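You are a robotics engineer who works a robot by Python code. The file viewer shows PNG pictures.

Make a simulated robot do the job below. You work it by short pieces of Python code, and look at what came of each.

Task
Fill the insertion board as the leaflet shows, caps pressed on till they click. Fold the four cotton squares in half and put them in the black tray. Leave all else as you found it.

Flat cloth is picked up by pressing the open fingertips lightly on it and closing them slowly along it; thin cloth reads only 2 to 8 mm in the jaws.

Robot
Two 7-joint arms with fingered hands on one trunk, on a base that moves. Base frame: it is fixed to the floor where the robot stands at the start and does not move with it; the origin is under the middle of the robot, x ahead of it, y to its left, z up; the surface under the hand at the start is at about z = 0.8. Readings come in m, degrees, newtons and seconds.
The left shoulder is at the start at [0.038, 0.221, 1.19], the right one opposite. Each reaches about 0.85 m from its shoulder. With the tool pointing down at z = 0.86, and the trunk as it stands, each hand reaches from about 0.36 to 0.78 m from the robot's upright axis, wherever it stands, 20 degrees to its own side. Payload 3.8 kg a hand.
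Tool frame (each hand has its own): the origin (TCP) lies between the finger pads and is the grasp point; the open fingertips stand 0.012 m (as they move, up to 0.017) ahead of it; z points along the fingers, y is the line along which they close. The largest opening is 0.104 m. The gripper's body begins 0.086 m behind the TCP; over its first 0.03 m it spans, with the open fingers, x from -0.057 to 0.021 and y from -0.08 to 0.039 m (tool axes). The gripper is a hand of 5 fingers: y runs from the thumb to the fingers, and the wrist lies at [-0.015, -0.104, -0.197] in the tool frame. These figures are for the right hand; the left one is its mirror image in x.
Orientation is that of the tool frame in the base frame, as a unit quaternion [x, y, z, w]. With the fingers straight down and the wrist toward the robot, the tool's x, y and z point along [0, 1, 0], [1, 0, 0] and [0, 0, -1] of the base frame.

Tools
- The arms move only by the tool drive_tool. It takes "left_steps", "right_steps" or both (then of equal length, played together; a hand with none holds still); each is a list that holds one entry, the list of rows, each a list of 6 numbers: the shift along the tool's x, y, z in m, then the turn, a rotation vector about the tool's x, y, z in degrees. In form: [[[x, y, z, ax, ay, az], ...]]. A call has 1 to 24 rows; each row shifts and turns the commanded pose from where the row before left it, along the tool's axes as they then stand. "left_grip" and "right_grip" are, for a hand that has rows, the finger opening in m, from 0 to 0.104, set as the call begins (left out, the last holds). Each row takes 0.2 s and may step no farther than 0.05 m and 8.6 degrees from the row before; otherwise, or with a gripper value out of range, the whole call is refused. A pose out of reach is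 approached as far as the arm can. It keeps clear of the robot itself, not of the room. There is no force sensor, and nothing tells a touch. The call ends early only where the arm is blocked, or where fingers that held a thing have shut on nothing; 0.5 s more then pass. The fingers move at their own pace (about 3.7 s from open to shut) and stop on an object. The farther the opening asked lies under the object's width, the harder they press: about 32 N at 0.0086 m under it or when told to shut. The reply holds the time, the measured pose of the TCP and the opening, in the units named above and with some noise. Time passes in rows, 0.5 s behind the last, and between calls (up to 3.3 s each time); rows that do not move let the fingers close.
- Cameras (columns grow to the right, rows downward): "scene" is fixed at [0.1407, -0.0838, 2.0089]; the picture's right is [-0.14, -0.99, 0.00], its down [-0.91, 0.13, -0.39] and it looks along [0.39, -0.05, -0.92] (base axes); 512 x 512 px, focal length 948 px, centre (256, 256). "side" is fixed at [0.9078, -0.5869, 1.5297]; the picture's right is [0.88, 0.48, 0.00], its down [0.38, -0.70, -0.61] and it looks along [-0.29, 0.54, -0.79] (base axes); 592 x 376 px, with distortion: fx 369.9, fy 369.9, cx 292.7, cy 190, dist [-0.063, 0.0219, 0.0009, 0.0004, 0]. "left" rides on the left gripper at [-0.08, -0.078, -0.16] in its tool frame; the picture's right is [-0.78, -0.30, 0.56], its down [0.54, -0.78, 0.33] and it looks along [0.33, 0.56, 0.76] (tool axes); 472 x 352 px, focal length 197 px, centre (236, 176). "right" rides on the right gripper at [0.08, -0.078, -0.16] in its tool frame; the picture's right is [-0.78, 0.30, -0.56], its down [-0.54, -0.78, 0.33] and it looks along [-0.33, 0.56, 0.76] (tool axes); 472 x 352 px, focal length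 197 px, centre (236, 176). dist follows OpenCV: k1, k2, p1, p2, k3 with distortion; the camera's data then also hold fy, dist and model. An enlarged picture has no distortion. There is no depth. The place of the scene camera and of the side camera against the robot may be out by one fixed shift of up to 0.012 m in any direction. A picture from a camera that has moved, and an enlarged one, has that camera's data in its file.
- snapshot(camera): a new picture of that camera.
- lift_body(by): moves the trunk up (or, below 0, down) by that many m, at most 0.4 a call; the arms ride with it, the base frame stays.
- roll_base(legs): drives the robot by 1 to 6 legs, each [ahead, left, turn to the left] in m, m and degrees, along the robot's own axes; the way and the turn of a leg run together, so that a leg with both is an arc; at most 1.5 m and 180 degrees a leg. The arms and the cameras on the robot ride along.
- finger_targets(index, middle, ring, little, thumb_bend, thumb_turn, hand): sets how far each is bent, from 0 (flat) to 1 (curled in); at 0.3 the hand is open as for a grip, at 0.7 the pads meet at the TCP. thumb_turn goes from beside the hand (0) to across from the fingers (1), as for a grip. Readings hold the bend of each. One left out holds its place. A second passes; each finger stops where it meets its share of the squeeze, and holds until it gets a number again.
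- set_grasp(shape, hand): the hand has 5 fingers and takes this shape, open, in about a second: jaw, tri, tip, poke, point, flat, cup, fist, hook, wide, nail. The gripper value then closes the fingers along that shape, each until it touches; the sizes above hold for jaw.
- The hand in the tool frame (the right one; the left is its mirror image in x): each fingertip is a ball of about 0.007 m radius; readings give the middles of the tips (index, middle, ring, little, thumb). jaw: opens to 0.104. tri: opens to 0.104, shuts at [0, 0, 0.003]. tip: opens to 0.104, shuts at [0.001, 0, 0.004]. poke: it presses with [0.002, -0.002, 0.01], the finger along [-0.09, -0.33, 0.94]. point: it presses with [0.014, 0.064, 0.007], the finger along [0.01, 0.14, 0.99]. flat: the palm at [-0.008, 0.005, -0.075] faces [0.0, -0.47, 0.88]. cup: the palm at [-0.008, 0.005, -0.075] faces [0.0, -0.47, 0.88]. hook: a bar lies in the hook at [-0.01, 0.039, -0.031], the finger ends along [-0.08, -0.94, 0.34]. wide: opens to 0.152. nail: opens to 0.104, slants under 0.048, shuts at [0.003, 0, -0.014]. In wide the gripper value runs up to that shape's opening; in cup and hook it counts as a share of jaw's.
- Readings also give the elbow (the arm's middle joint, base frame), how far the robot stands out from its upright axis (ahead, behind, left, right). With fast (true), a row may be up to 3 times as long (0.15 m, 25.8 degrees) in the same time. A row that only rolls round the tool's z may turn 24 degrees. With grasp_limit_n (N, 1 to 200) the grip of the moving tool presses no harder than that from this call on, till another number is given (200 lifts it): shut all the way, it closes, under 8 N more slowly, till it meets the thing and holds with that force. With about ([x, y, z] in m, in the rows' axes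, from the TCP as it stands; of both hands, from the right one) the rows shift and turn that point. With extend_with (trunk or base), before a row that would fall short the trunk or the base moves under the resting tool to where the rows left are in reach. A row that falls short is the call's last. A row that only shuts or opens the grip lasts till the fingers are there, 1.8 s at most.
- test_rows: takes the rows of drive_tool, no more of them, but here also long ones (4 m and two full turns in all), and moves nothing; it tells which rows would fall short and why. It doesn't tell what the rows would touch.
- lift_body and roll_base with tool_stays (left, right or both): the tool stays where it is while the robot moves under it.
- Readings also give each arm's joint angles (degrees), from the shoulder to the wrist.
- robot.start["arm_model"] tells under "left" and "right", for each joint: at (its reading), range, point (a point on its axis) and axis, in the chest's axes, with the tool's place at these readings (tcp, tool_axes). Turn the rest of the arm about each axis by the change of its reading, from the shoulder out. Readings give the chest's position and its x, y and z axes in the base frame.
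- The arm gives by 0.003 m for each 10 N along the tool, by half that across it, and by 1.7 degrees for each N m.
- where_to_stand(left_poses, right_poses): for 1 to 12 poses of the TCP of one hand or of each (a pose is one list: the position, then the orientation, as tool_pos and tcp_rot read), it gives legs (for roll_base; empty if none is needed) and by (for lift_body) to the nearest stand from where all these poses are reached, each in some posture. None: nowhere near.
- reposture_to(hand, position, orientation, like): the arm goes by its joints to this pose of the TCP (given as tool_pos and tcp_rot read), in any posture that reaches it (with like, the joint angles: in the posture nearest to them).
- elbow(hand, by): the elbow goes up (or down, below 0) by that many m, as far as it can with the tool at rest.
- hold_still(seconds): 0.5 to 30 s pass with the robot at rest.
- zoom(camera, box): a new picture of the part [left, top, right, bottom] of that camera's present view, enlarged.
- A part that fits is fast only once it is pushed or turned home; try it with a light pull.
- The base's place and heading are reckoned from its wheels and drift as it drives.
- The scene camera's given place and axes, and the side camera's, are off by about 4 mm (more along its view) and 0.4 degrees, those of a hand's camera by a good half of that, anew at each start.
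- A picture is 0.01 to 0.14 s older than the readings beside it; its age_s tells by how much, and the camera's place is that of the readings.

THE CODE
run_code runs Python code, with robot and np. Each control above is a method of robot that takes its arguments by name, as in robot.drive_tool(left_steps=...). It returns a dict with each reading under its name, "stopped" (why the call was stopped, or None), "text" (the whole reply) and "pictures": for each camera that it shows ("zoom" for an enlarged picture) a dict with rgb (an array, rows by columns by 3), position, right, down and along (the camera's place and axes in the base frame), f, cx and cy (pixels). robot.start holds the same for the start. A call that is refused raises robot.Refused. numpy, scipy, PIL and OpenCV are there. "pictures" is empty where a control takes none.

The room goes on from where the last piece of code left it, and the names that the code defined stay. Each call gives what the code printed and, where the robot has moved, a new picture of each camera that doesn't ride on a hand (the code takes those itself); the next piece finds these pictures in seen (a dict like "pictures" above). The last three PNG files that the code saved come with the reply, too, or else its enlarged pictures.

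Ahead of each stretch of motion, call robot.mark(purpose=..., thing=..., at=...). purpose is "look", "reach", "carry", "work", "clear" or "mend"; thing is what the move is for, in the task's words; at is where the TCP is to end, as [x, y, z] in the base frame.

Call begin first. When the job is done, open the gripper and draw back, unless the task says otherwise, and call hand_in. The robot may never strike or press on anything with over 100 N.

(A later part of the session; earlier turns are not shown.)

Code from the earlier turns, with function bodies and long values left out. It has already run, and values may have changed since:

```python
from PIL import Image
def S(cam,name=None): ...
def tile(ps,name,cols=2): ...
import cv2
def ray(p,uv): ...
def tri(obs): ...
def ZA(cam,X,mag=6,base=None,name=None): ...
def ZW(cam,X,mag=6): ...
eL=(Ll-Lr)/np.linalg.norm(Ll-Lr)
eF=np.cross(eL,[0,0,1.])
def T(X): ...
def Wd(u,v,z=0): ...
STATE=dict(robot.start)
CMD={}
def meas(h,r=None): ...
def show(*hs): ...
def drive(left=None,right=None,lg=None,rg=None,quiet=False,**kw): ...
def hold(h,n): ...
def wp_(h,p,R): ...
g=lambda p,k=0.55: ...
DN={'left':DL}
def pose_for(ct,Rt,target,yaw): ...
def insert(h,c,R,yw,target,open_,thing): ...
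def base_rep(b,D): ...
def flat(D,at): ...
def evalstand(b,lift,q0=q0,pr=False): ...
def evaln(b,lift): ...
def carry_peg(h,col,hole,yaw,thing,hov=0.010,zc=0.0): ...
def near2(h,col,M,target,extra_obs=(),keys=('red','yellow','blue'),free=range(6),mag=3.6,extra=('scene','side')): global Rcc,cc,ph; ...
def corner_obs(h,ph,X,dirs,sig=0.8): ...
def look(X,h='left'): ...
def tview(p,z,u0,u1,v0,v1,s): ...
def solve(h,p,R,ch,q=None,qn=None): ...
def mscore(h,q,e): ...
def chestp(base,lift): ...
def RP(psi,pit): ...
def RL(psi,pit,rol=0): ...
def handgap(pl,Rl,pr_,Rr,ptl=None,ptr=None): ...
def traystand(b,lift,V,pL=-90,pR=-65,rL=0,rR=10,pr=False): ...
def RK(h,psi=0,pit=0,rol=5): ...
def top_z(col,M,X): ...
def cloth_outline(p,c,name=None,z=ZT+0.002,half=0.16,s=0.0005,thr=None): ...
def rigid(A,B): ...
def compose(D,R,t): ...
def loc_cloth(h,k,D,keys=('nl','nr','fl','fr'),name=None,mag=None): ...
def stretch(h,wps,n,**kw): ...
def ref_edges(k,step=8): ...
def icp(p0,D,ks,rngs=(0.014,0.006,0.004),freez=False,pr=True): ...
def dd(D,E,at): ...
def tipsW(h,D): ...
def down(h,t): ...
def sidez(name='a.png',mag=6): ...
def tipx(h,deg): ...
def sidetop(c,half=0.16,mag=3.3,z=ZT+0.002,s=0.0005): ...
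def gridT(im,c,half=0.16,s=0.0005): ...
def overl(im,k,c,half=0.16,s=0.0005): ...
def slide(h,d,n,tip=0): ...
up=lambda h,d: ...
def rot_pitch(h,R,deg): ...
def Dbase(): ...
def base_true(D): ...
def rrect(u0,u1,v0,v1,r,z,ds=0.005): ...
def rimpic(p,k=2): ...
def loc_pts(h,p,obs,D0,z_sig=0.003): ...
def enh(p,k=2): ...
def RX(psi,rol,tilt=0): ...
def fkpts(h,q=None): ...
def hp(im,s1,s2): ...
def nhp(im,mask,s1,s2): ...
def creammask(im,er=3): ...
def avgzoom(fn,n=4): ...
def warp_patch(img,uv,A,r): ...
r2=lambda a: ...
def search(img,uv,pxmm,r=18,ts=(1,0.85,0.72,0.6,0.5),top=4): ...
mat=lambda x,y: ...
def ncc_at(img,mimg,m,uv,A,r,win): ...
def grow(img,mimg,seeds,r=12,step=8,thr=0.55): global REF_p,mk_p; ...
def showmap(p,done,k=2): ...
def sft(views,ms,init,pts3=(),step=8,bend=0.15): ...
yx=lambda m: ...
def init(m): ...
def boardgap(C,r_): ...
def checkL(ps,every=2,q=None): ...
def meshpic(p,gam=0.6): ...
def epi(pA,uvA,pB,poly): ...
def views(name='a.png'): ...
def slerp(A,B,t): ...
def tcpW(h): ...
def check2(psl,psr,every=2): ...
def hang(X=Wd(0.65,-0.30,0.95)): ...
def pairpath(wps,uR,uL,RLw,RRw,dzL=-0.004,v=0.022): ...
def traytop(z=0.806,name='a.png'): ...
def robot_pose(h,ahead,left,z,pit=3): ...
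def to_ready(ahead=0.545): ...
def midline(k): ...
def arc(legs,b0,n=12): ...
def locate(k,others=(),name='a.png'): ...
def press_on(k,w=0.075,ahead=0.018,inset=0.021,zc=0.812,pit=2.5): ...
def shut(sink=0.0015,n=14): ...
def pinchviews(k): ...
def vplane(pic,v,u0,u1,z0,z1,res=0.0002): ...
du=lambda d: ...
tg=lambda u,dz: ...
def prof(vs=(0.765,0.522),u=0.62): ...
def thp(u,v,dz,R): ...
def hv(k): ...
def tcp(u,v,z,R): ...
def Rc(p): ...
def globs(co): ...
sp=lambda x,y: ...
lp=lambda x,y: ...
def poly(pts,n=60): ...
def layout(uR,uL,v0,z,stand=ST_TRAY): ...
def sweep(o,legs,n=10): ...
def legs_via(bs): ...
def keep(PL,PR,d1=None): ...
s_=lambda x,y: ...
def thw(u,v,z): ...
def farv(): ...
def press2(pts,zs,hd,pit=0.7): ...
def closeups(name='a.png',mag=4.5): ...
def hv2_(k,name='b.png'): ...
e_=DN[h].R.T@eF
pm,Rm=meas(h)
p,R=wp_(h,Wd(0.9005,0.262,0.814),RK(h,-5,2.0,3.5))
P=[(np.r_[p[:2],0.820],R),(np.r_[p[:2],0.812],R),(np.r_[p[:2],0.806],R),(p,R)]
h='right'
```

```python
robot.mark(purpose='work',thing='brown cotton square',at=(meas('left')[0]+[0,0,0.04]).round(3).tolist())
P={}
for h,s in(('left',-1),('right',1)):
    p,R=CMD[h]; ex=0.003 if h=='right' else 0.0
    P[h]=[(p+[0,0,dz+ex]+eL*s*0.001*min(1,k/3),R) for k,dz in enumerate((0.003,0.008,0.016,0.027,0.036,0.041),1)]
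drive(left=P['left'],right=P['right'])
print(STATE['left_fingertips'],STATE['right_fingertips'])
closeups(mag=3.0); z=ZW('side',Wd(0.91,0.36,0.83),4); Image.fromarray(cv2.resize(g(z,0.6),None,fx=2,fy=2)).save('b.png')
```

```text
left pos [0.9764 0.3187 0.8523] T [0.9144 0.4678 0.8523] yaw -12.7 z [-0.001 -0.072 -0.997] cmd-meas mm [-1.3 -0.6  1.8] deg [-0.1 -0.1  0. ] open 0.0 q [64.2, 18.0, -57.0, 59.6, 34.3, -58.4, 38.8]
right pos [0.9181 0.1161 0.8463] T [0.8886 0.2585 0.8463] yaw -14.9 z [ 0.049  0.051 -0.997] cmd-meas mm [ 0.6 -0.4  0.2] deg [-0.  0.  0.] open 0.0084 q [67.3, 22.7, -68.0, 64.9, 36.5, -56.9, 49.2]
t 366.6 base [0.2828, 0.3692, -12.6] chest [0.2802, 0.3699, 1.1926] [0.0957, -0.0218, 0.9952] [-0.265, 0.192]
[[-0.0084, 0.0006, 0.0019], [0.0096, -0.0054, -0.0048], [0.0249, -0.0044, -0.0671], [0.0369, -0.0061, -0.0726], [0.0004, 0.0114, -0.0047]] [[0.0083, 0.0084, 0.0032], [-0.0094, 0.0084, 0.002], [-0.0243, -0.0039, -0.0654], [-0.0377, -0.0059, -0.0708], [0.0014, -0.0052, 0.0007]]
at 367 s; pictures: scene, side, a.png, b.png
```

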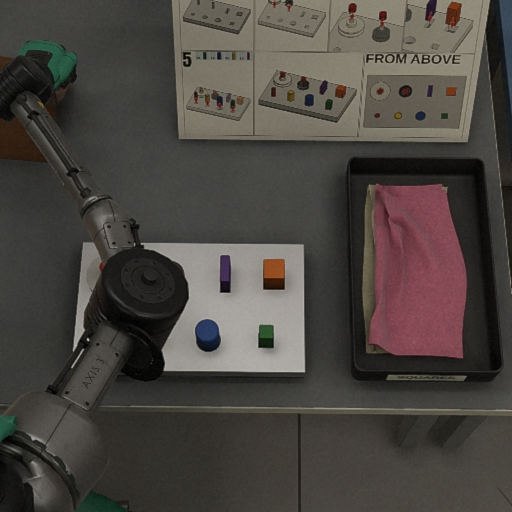

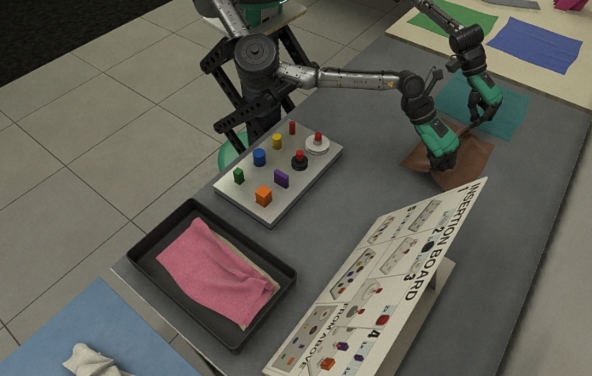

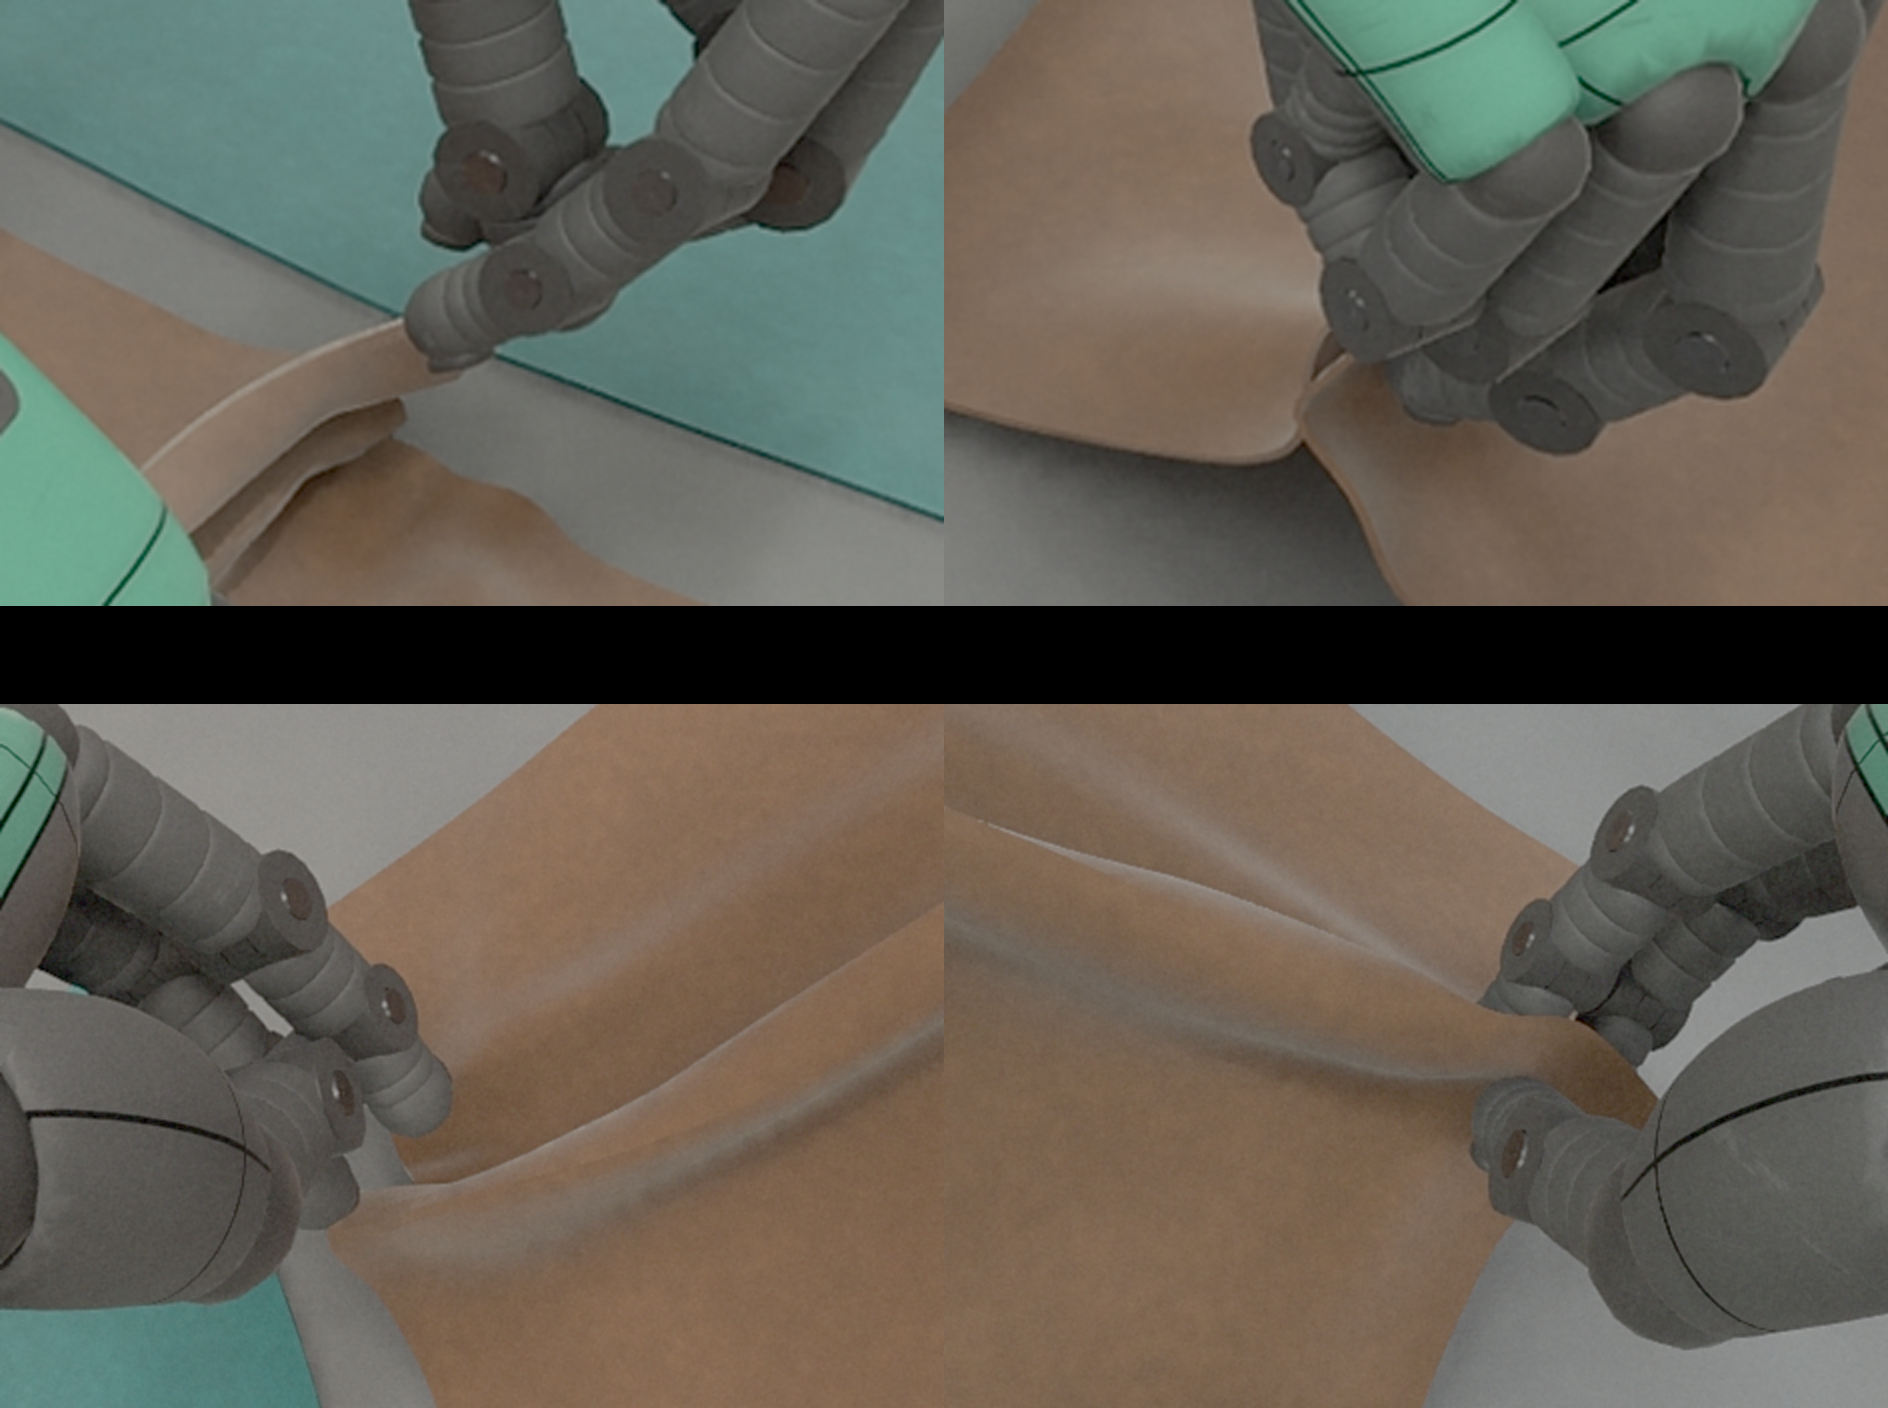

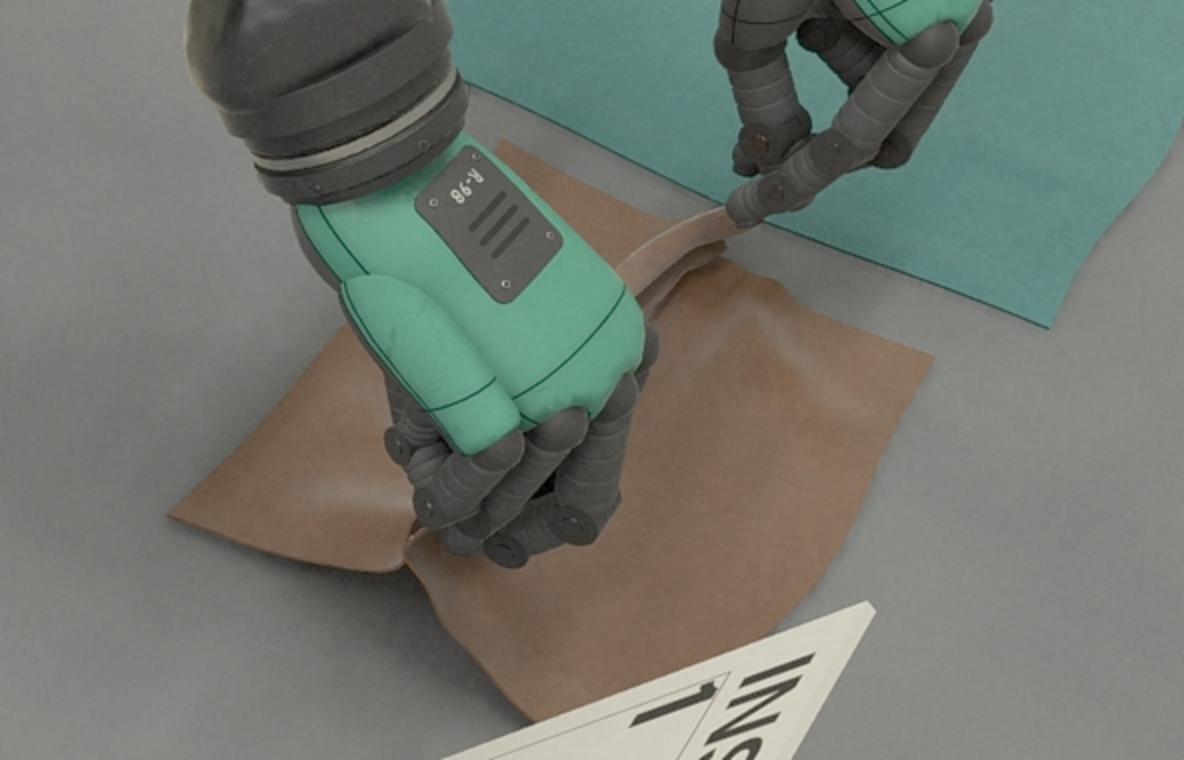

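```python
pm,Rm=meas('left'); CMD['left']=(pm+[0,0,-0.0007],Rm)
hv2_('brown'); prof((0.486,0.475),0.905)
zs=avgzoom(lambda:ZW('side',Wd(0.915,0.46,0.81),6),4); H,W_=zs['rgb'].shape[:2]
A=cv2.resize(g(zs,0.55)[H//4:3*H//4,W_//4:3*W_//4],None,fx=3,fy=3,interpolation=cv2.INTER_CUBIC)
pl=S('left'); zl=avgzoom(lambda:ZA('left',DN['left'].rep(Wd(0.915,0.45,0.812)),4,pl),3)
pr_=S('right'); zr=avgzoom(lambda:ZA('right',DN['right'].rep(Wd(0.915,0.44,0.812)),4,pr_),3)
tile([A,cv2.resize(g(zl,0.5),None,fx=2,fy=2,interpolation=cv2.INTER_CUBIC),cv2.resize(g(zr,0.5),None,fx=2,fy=2,interpolation=cv2.INTER_CUBIC)],'a.png',2)
```

```text
at 367 s; pictures: b.png, c.png, a.png
```

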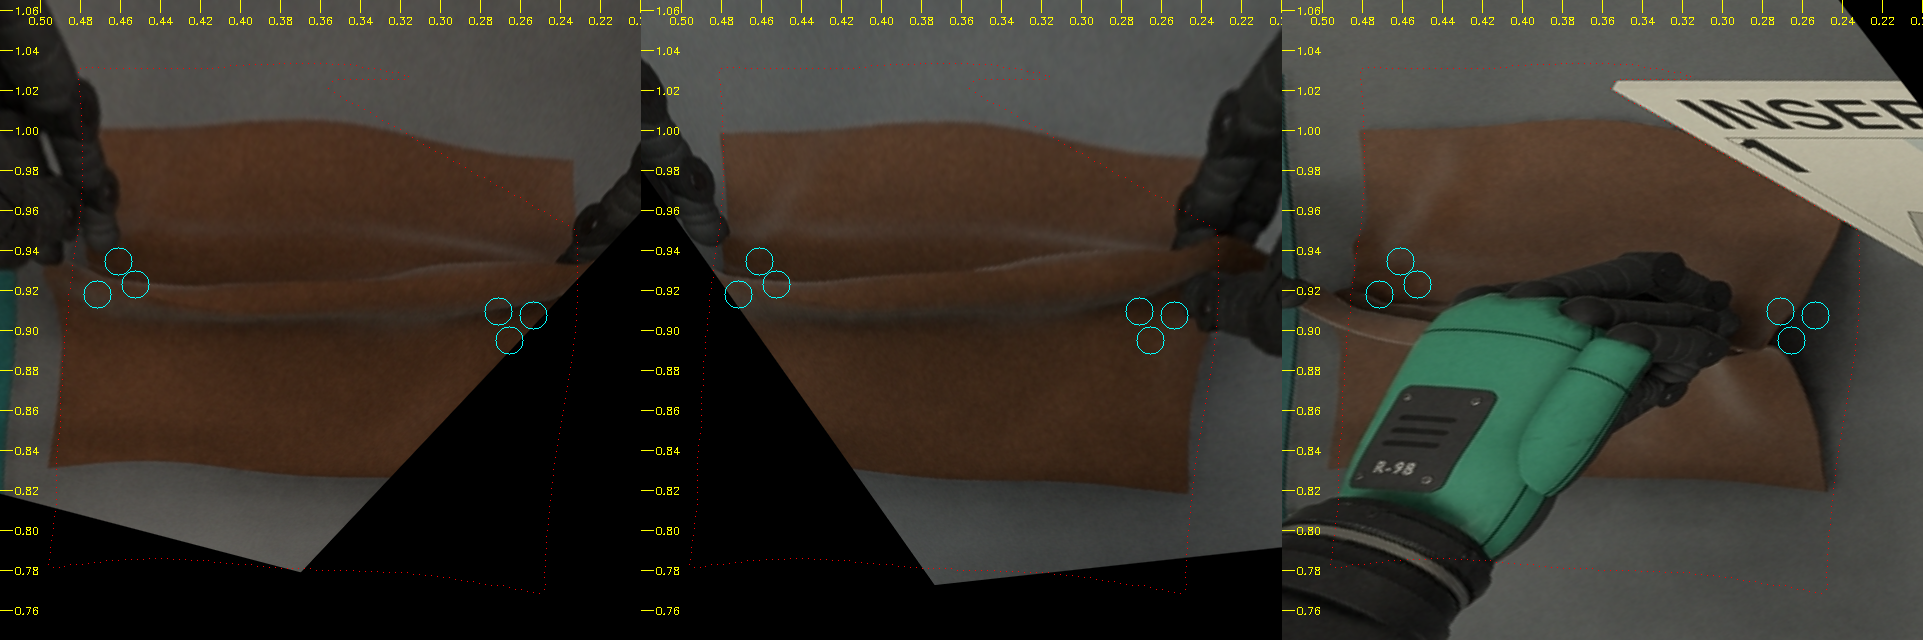

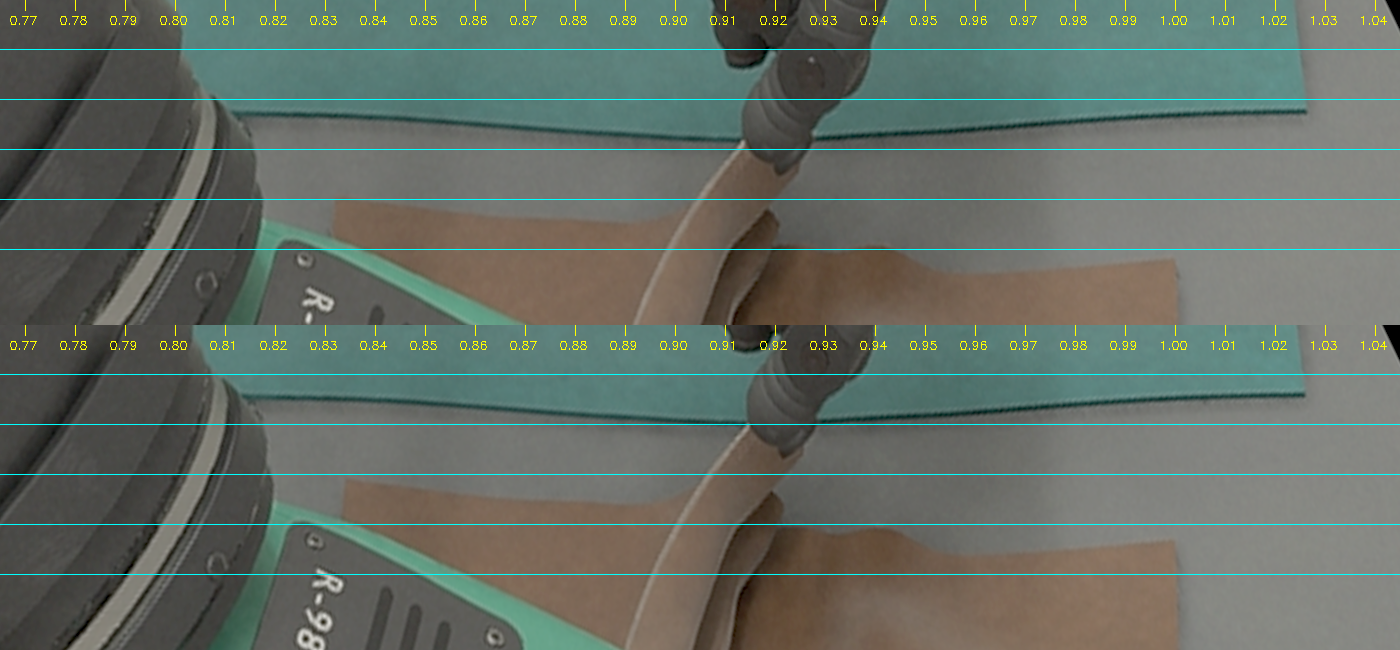

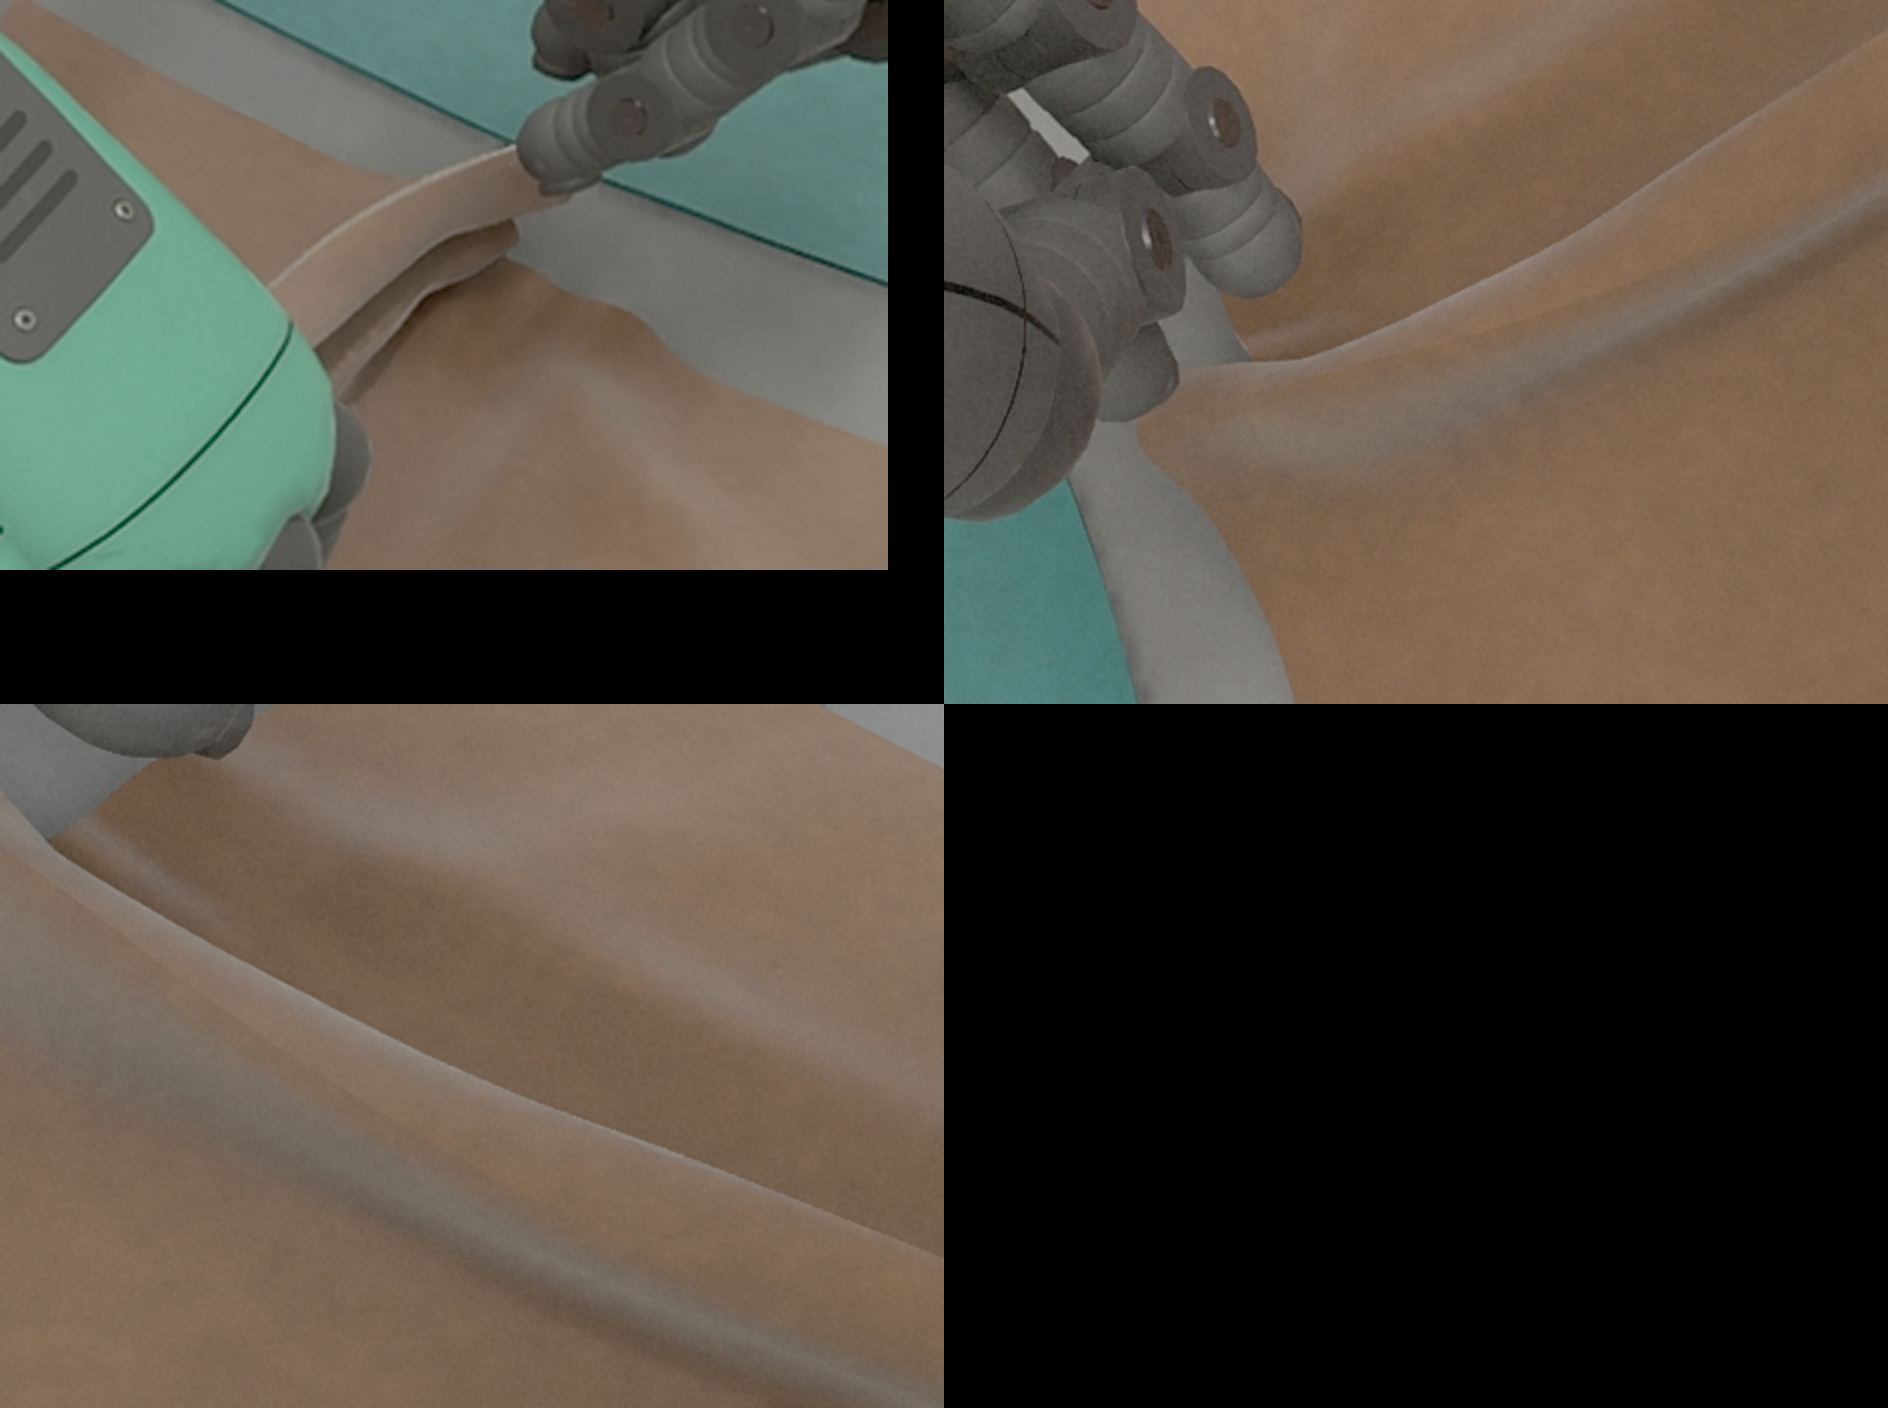

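```python
ZL=DN['left'].pic(zl); sp=lambda x,y:(W_//4+x/3,H//4+y/3); lp=lambda x,y:((x-944)/2,y/2)
A1=poly([(570,197),(510,212),(440,232),(380,280),(315,345)],200)
for b_ in poly([(1180,366),(1300,360),(1430,305),(1560,243),(1700,150)],7):
    best=min((tri([(zs,sp(*a_)),(ZL,lp(*b_))]) for a_ in A1),key=lambda r:r[1][0]); print('far lip',T(best[0]).round(4),round(best[1][0],4))
A2=poly([(515,147),(455,165),(400,190),(335,232),(272,285)],200)
for b_ in poly([(1180,415),(1300,405),(1430,350),(1560,305),(1700,240)],6):
    best=min((tri([(zs,sp(*a_)),(ZL,lp(*b_))]) for a_ in A2),key=lambda r:r[1][0]); print('near lip',T(best[0]).round(4),round(best[1][0],4))
from scipy.optimize import brentq
def onz(p,uv,z): d=ray(p,uv); return T(p['position']+d*(z-p['position'][2])/d[2]).round(4)
print('near foot',[onz(ZL,lp(*b_),0.801) for b_ in((1200,490),(1330,495),(1500,430),(1700,320))]); print('far foot',[onz(zs,sp(*a_),0.801) for a_ in((508,260),(430,298),(350,395))])
```

```text
far lip [0.9259 0.4784 0.823 ] 0.0005
far lip [0.9187 0.4646 0.8252] 0.0
far lip [0.9139 0.4502 0.8298] 0.0
far lip [0.9114 0.4373 0.8318] 0.0
far lip [0.9097 0.4252 0.8334] 0.0
far lip [0.909  0.4137 0.8357] 0.0
far lip [0.9084 0.4026 0.8386] 0.0
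near lip [0.916  0.4775 0.8293] 0.0016
near lip [0.9096 0.4625 0.8322] 0.0
near lip [0.9057 0.4469 0.8366] 0.0
near lip [0.9025 0.4329 0.8386] 0.0
near lip [0.9001 0.4201 0.8399] 0.0
near lip [0.8985 0.4079 0.8415] 0.0
near foot [array([0.9177, 0.4922, 0.801 ]), array([0.9074, 0.4735, 0.801 ]), array([0.9036, 0.447 , 0.801 ]), array([0.9032, 0.416 , 0.801 ])]
far foot [array([0.921 , 0.4855, 0.801 ]), array([0.9143, 0.4691, 0.801 ]), array([0.9127, 0.4396, 0.801 ])]
at 367 s; pictures: none, as the robot has not moved
```

```python
h='left'; p0,Rq=CMD[h]
p,R=wp_(h,Wd(0.9125,0.456,0.814),RK(h,-3.1,-4.0,4)); p[2]=0.8112
P=[(np.r_[p0[:2]+(p[:2]-p0[:2])*k,zz_],slerp(Rq,R,k)) for k,zz_ in((0.15,0.855),(0.4,0.857),(0.7,0.857),(0.9,0.856),(1,0.853),(1,0.848),(1,0.840),(1,0.829),(1,0.819),(1,0.8135),(1,0.8112))]
robot.mark(purpose='mend',thing='brown cotton square',at=p.round(3).tolist())
drive(left=P,lg=0.035)
print([T(x).round(4) for x in tipsW(h,DN[h])[[0,1,4]]],STATE[h+'_fingertips'])
closeups(mag=3.5)
```

```text
left pos [0.9664 0.3145 0.815 ] T [0.9052 0.4621 0.815 ] yaw -12.9 z [-0.083 -0.053 -0.995] cmd-meas mm [-0.8  1.1 -3.8] deg [0. 0. 0.] open 0.0354 q [63.7, 13.7, -56.9, 51.2, 36.4, -57.4, 35.2]
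t 369.0 base [0.2828, 0.3692, -12.6] chest [0.2796, 0.3699, 1.1927] [0.095, -0.0217, 0.9952] [-0.265, 0.192]
[array([0.937 , 0.4444, 0.8077]), array([0.9382, 0.4626, 0.8085]), array([0.8889, 0.456 , 0.8126])] [[-0.0089, 0.0244, 0.0047], [0.0092, 0.0245, 0.0026], [0.0247, -0.0073, -0.055], [0.0352, -0.0091, -0.061], [-0.0003, -0.0245, 0.0026]]
at 369 s; pictures: scene, side, a.png
```

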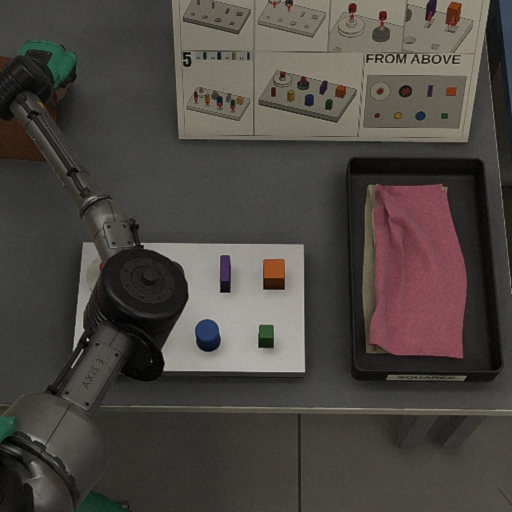

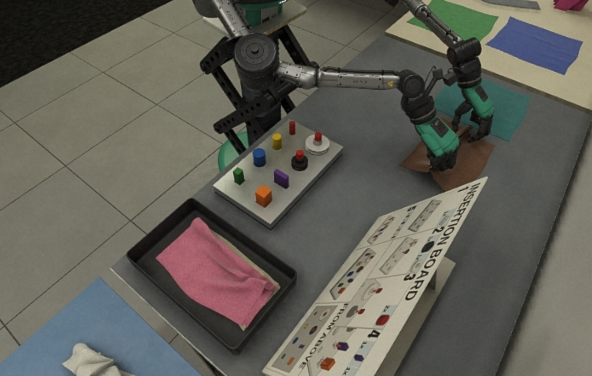

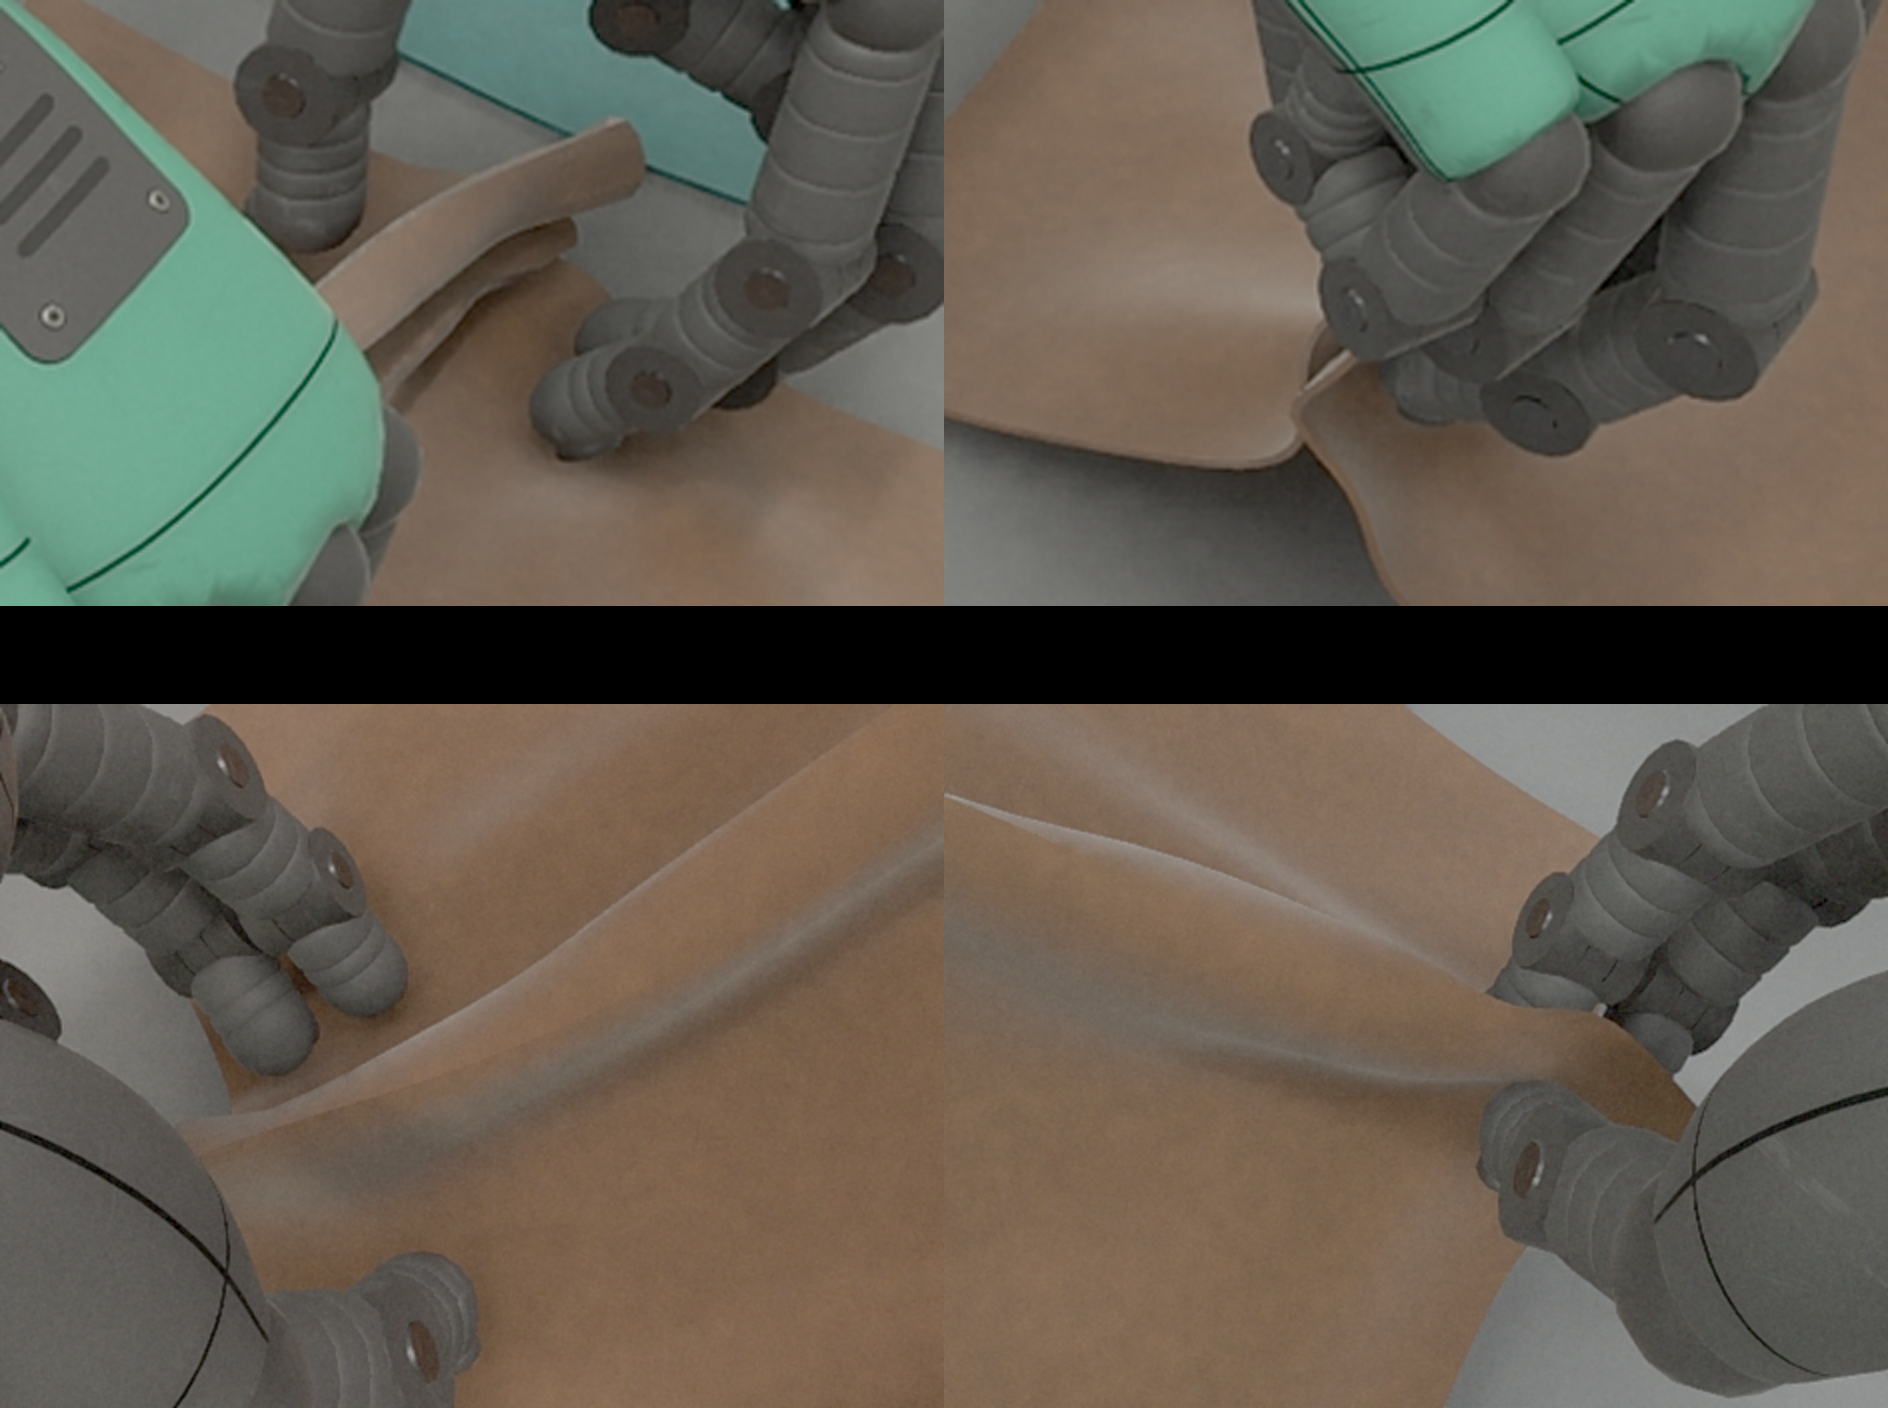

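```python
robot.mark(purpose='work',thing='brown cotton square',at=meas('left')[0].round(3).tolist())
h='left'; p,R=CMD[h]
drive(left=[(p+[0,0,-0.0012*min(1,(k+1)/4)]-eF*0.001*min(1,(k+1)/4),R) for k in range(7)],lg=0.0,grasp_limit_n=13)
print([T(x).round(4) for x in tipsW(h,DN[h])[[0,1,4]]],STATE[h+'_fingertips'],STATE['right_fingertips'])
closeups(mag=3.5); hv2_('brown')
```

```text
left pos [0.9651 0.3135 0.8135] T [0.904  0.4609 0.8135] yaw -12.9 z [-0.083 -0.056 -0.995] cmd-meas mm [-0.5  2.3 -3.5] deg [0.2 0.  0. ] open 0.0018 q [63.4, 13.7, -56.9, 51.5, 36.3, -57.3, 35.4]
t 372.5 base [0.2828, 0.3693, -12.6] chest [0.2798, 0.3699, 1.1927] [0.0952, -0.0217, 0.9952] [-0.265, 0.192]
[array([0.9163, 0.4429, 0.8062]), array([0.9296, 0.4619, 0.8082]), array([0.9101, 0.4569, 0.8104])] [[-0.0102, 0.0049, 0.0062], [0.0092, 0.0169, 0.0019], [0.0244, -0.0051, -0.065], [0.0375, -0.0044, -0.0705], [0.0031, -0.0024, 0.0015]] [[0.0083, 0.0084, 0.0032], [-0.0094, 0.0084, 0.002], [-0.0243, -0.0039, -0.0654], [-0.0377, -0.0059, -0.0708], [0.0014, -0.0052, 0.0007]]
at 373 s; pictures: scene, side, a.png, b.png
```

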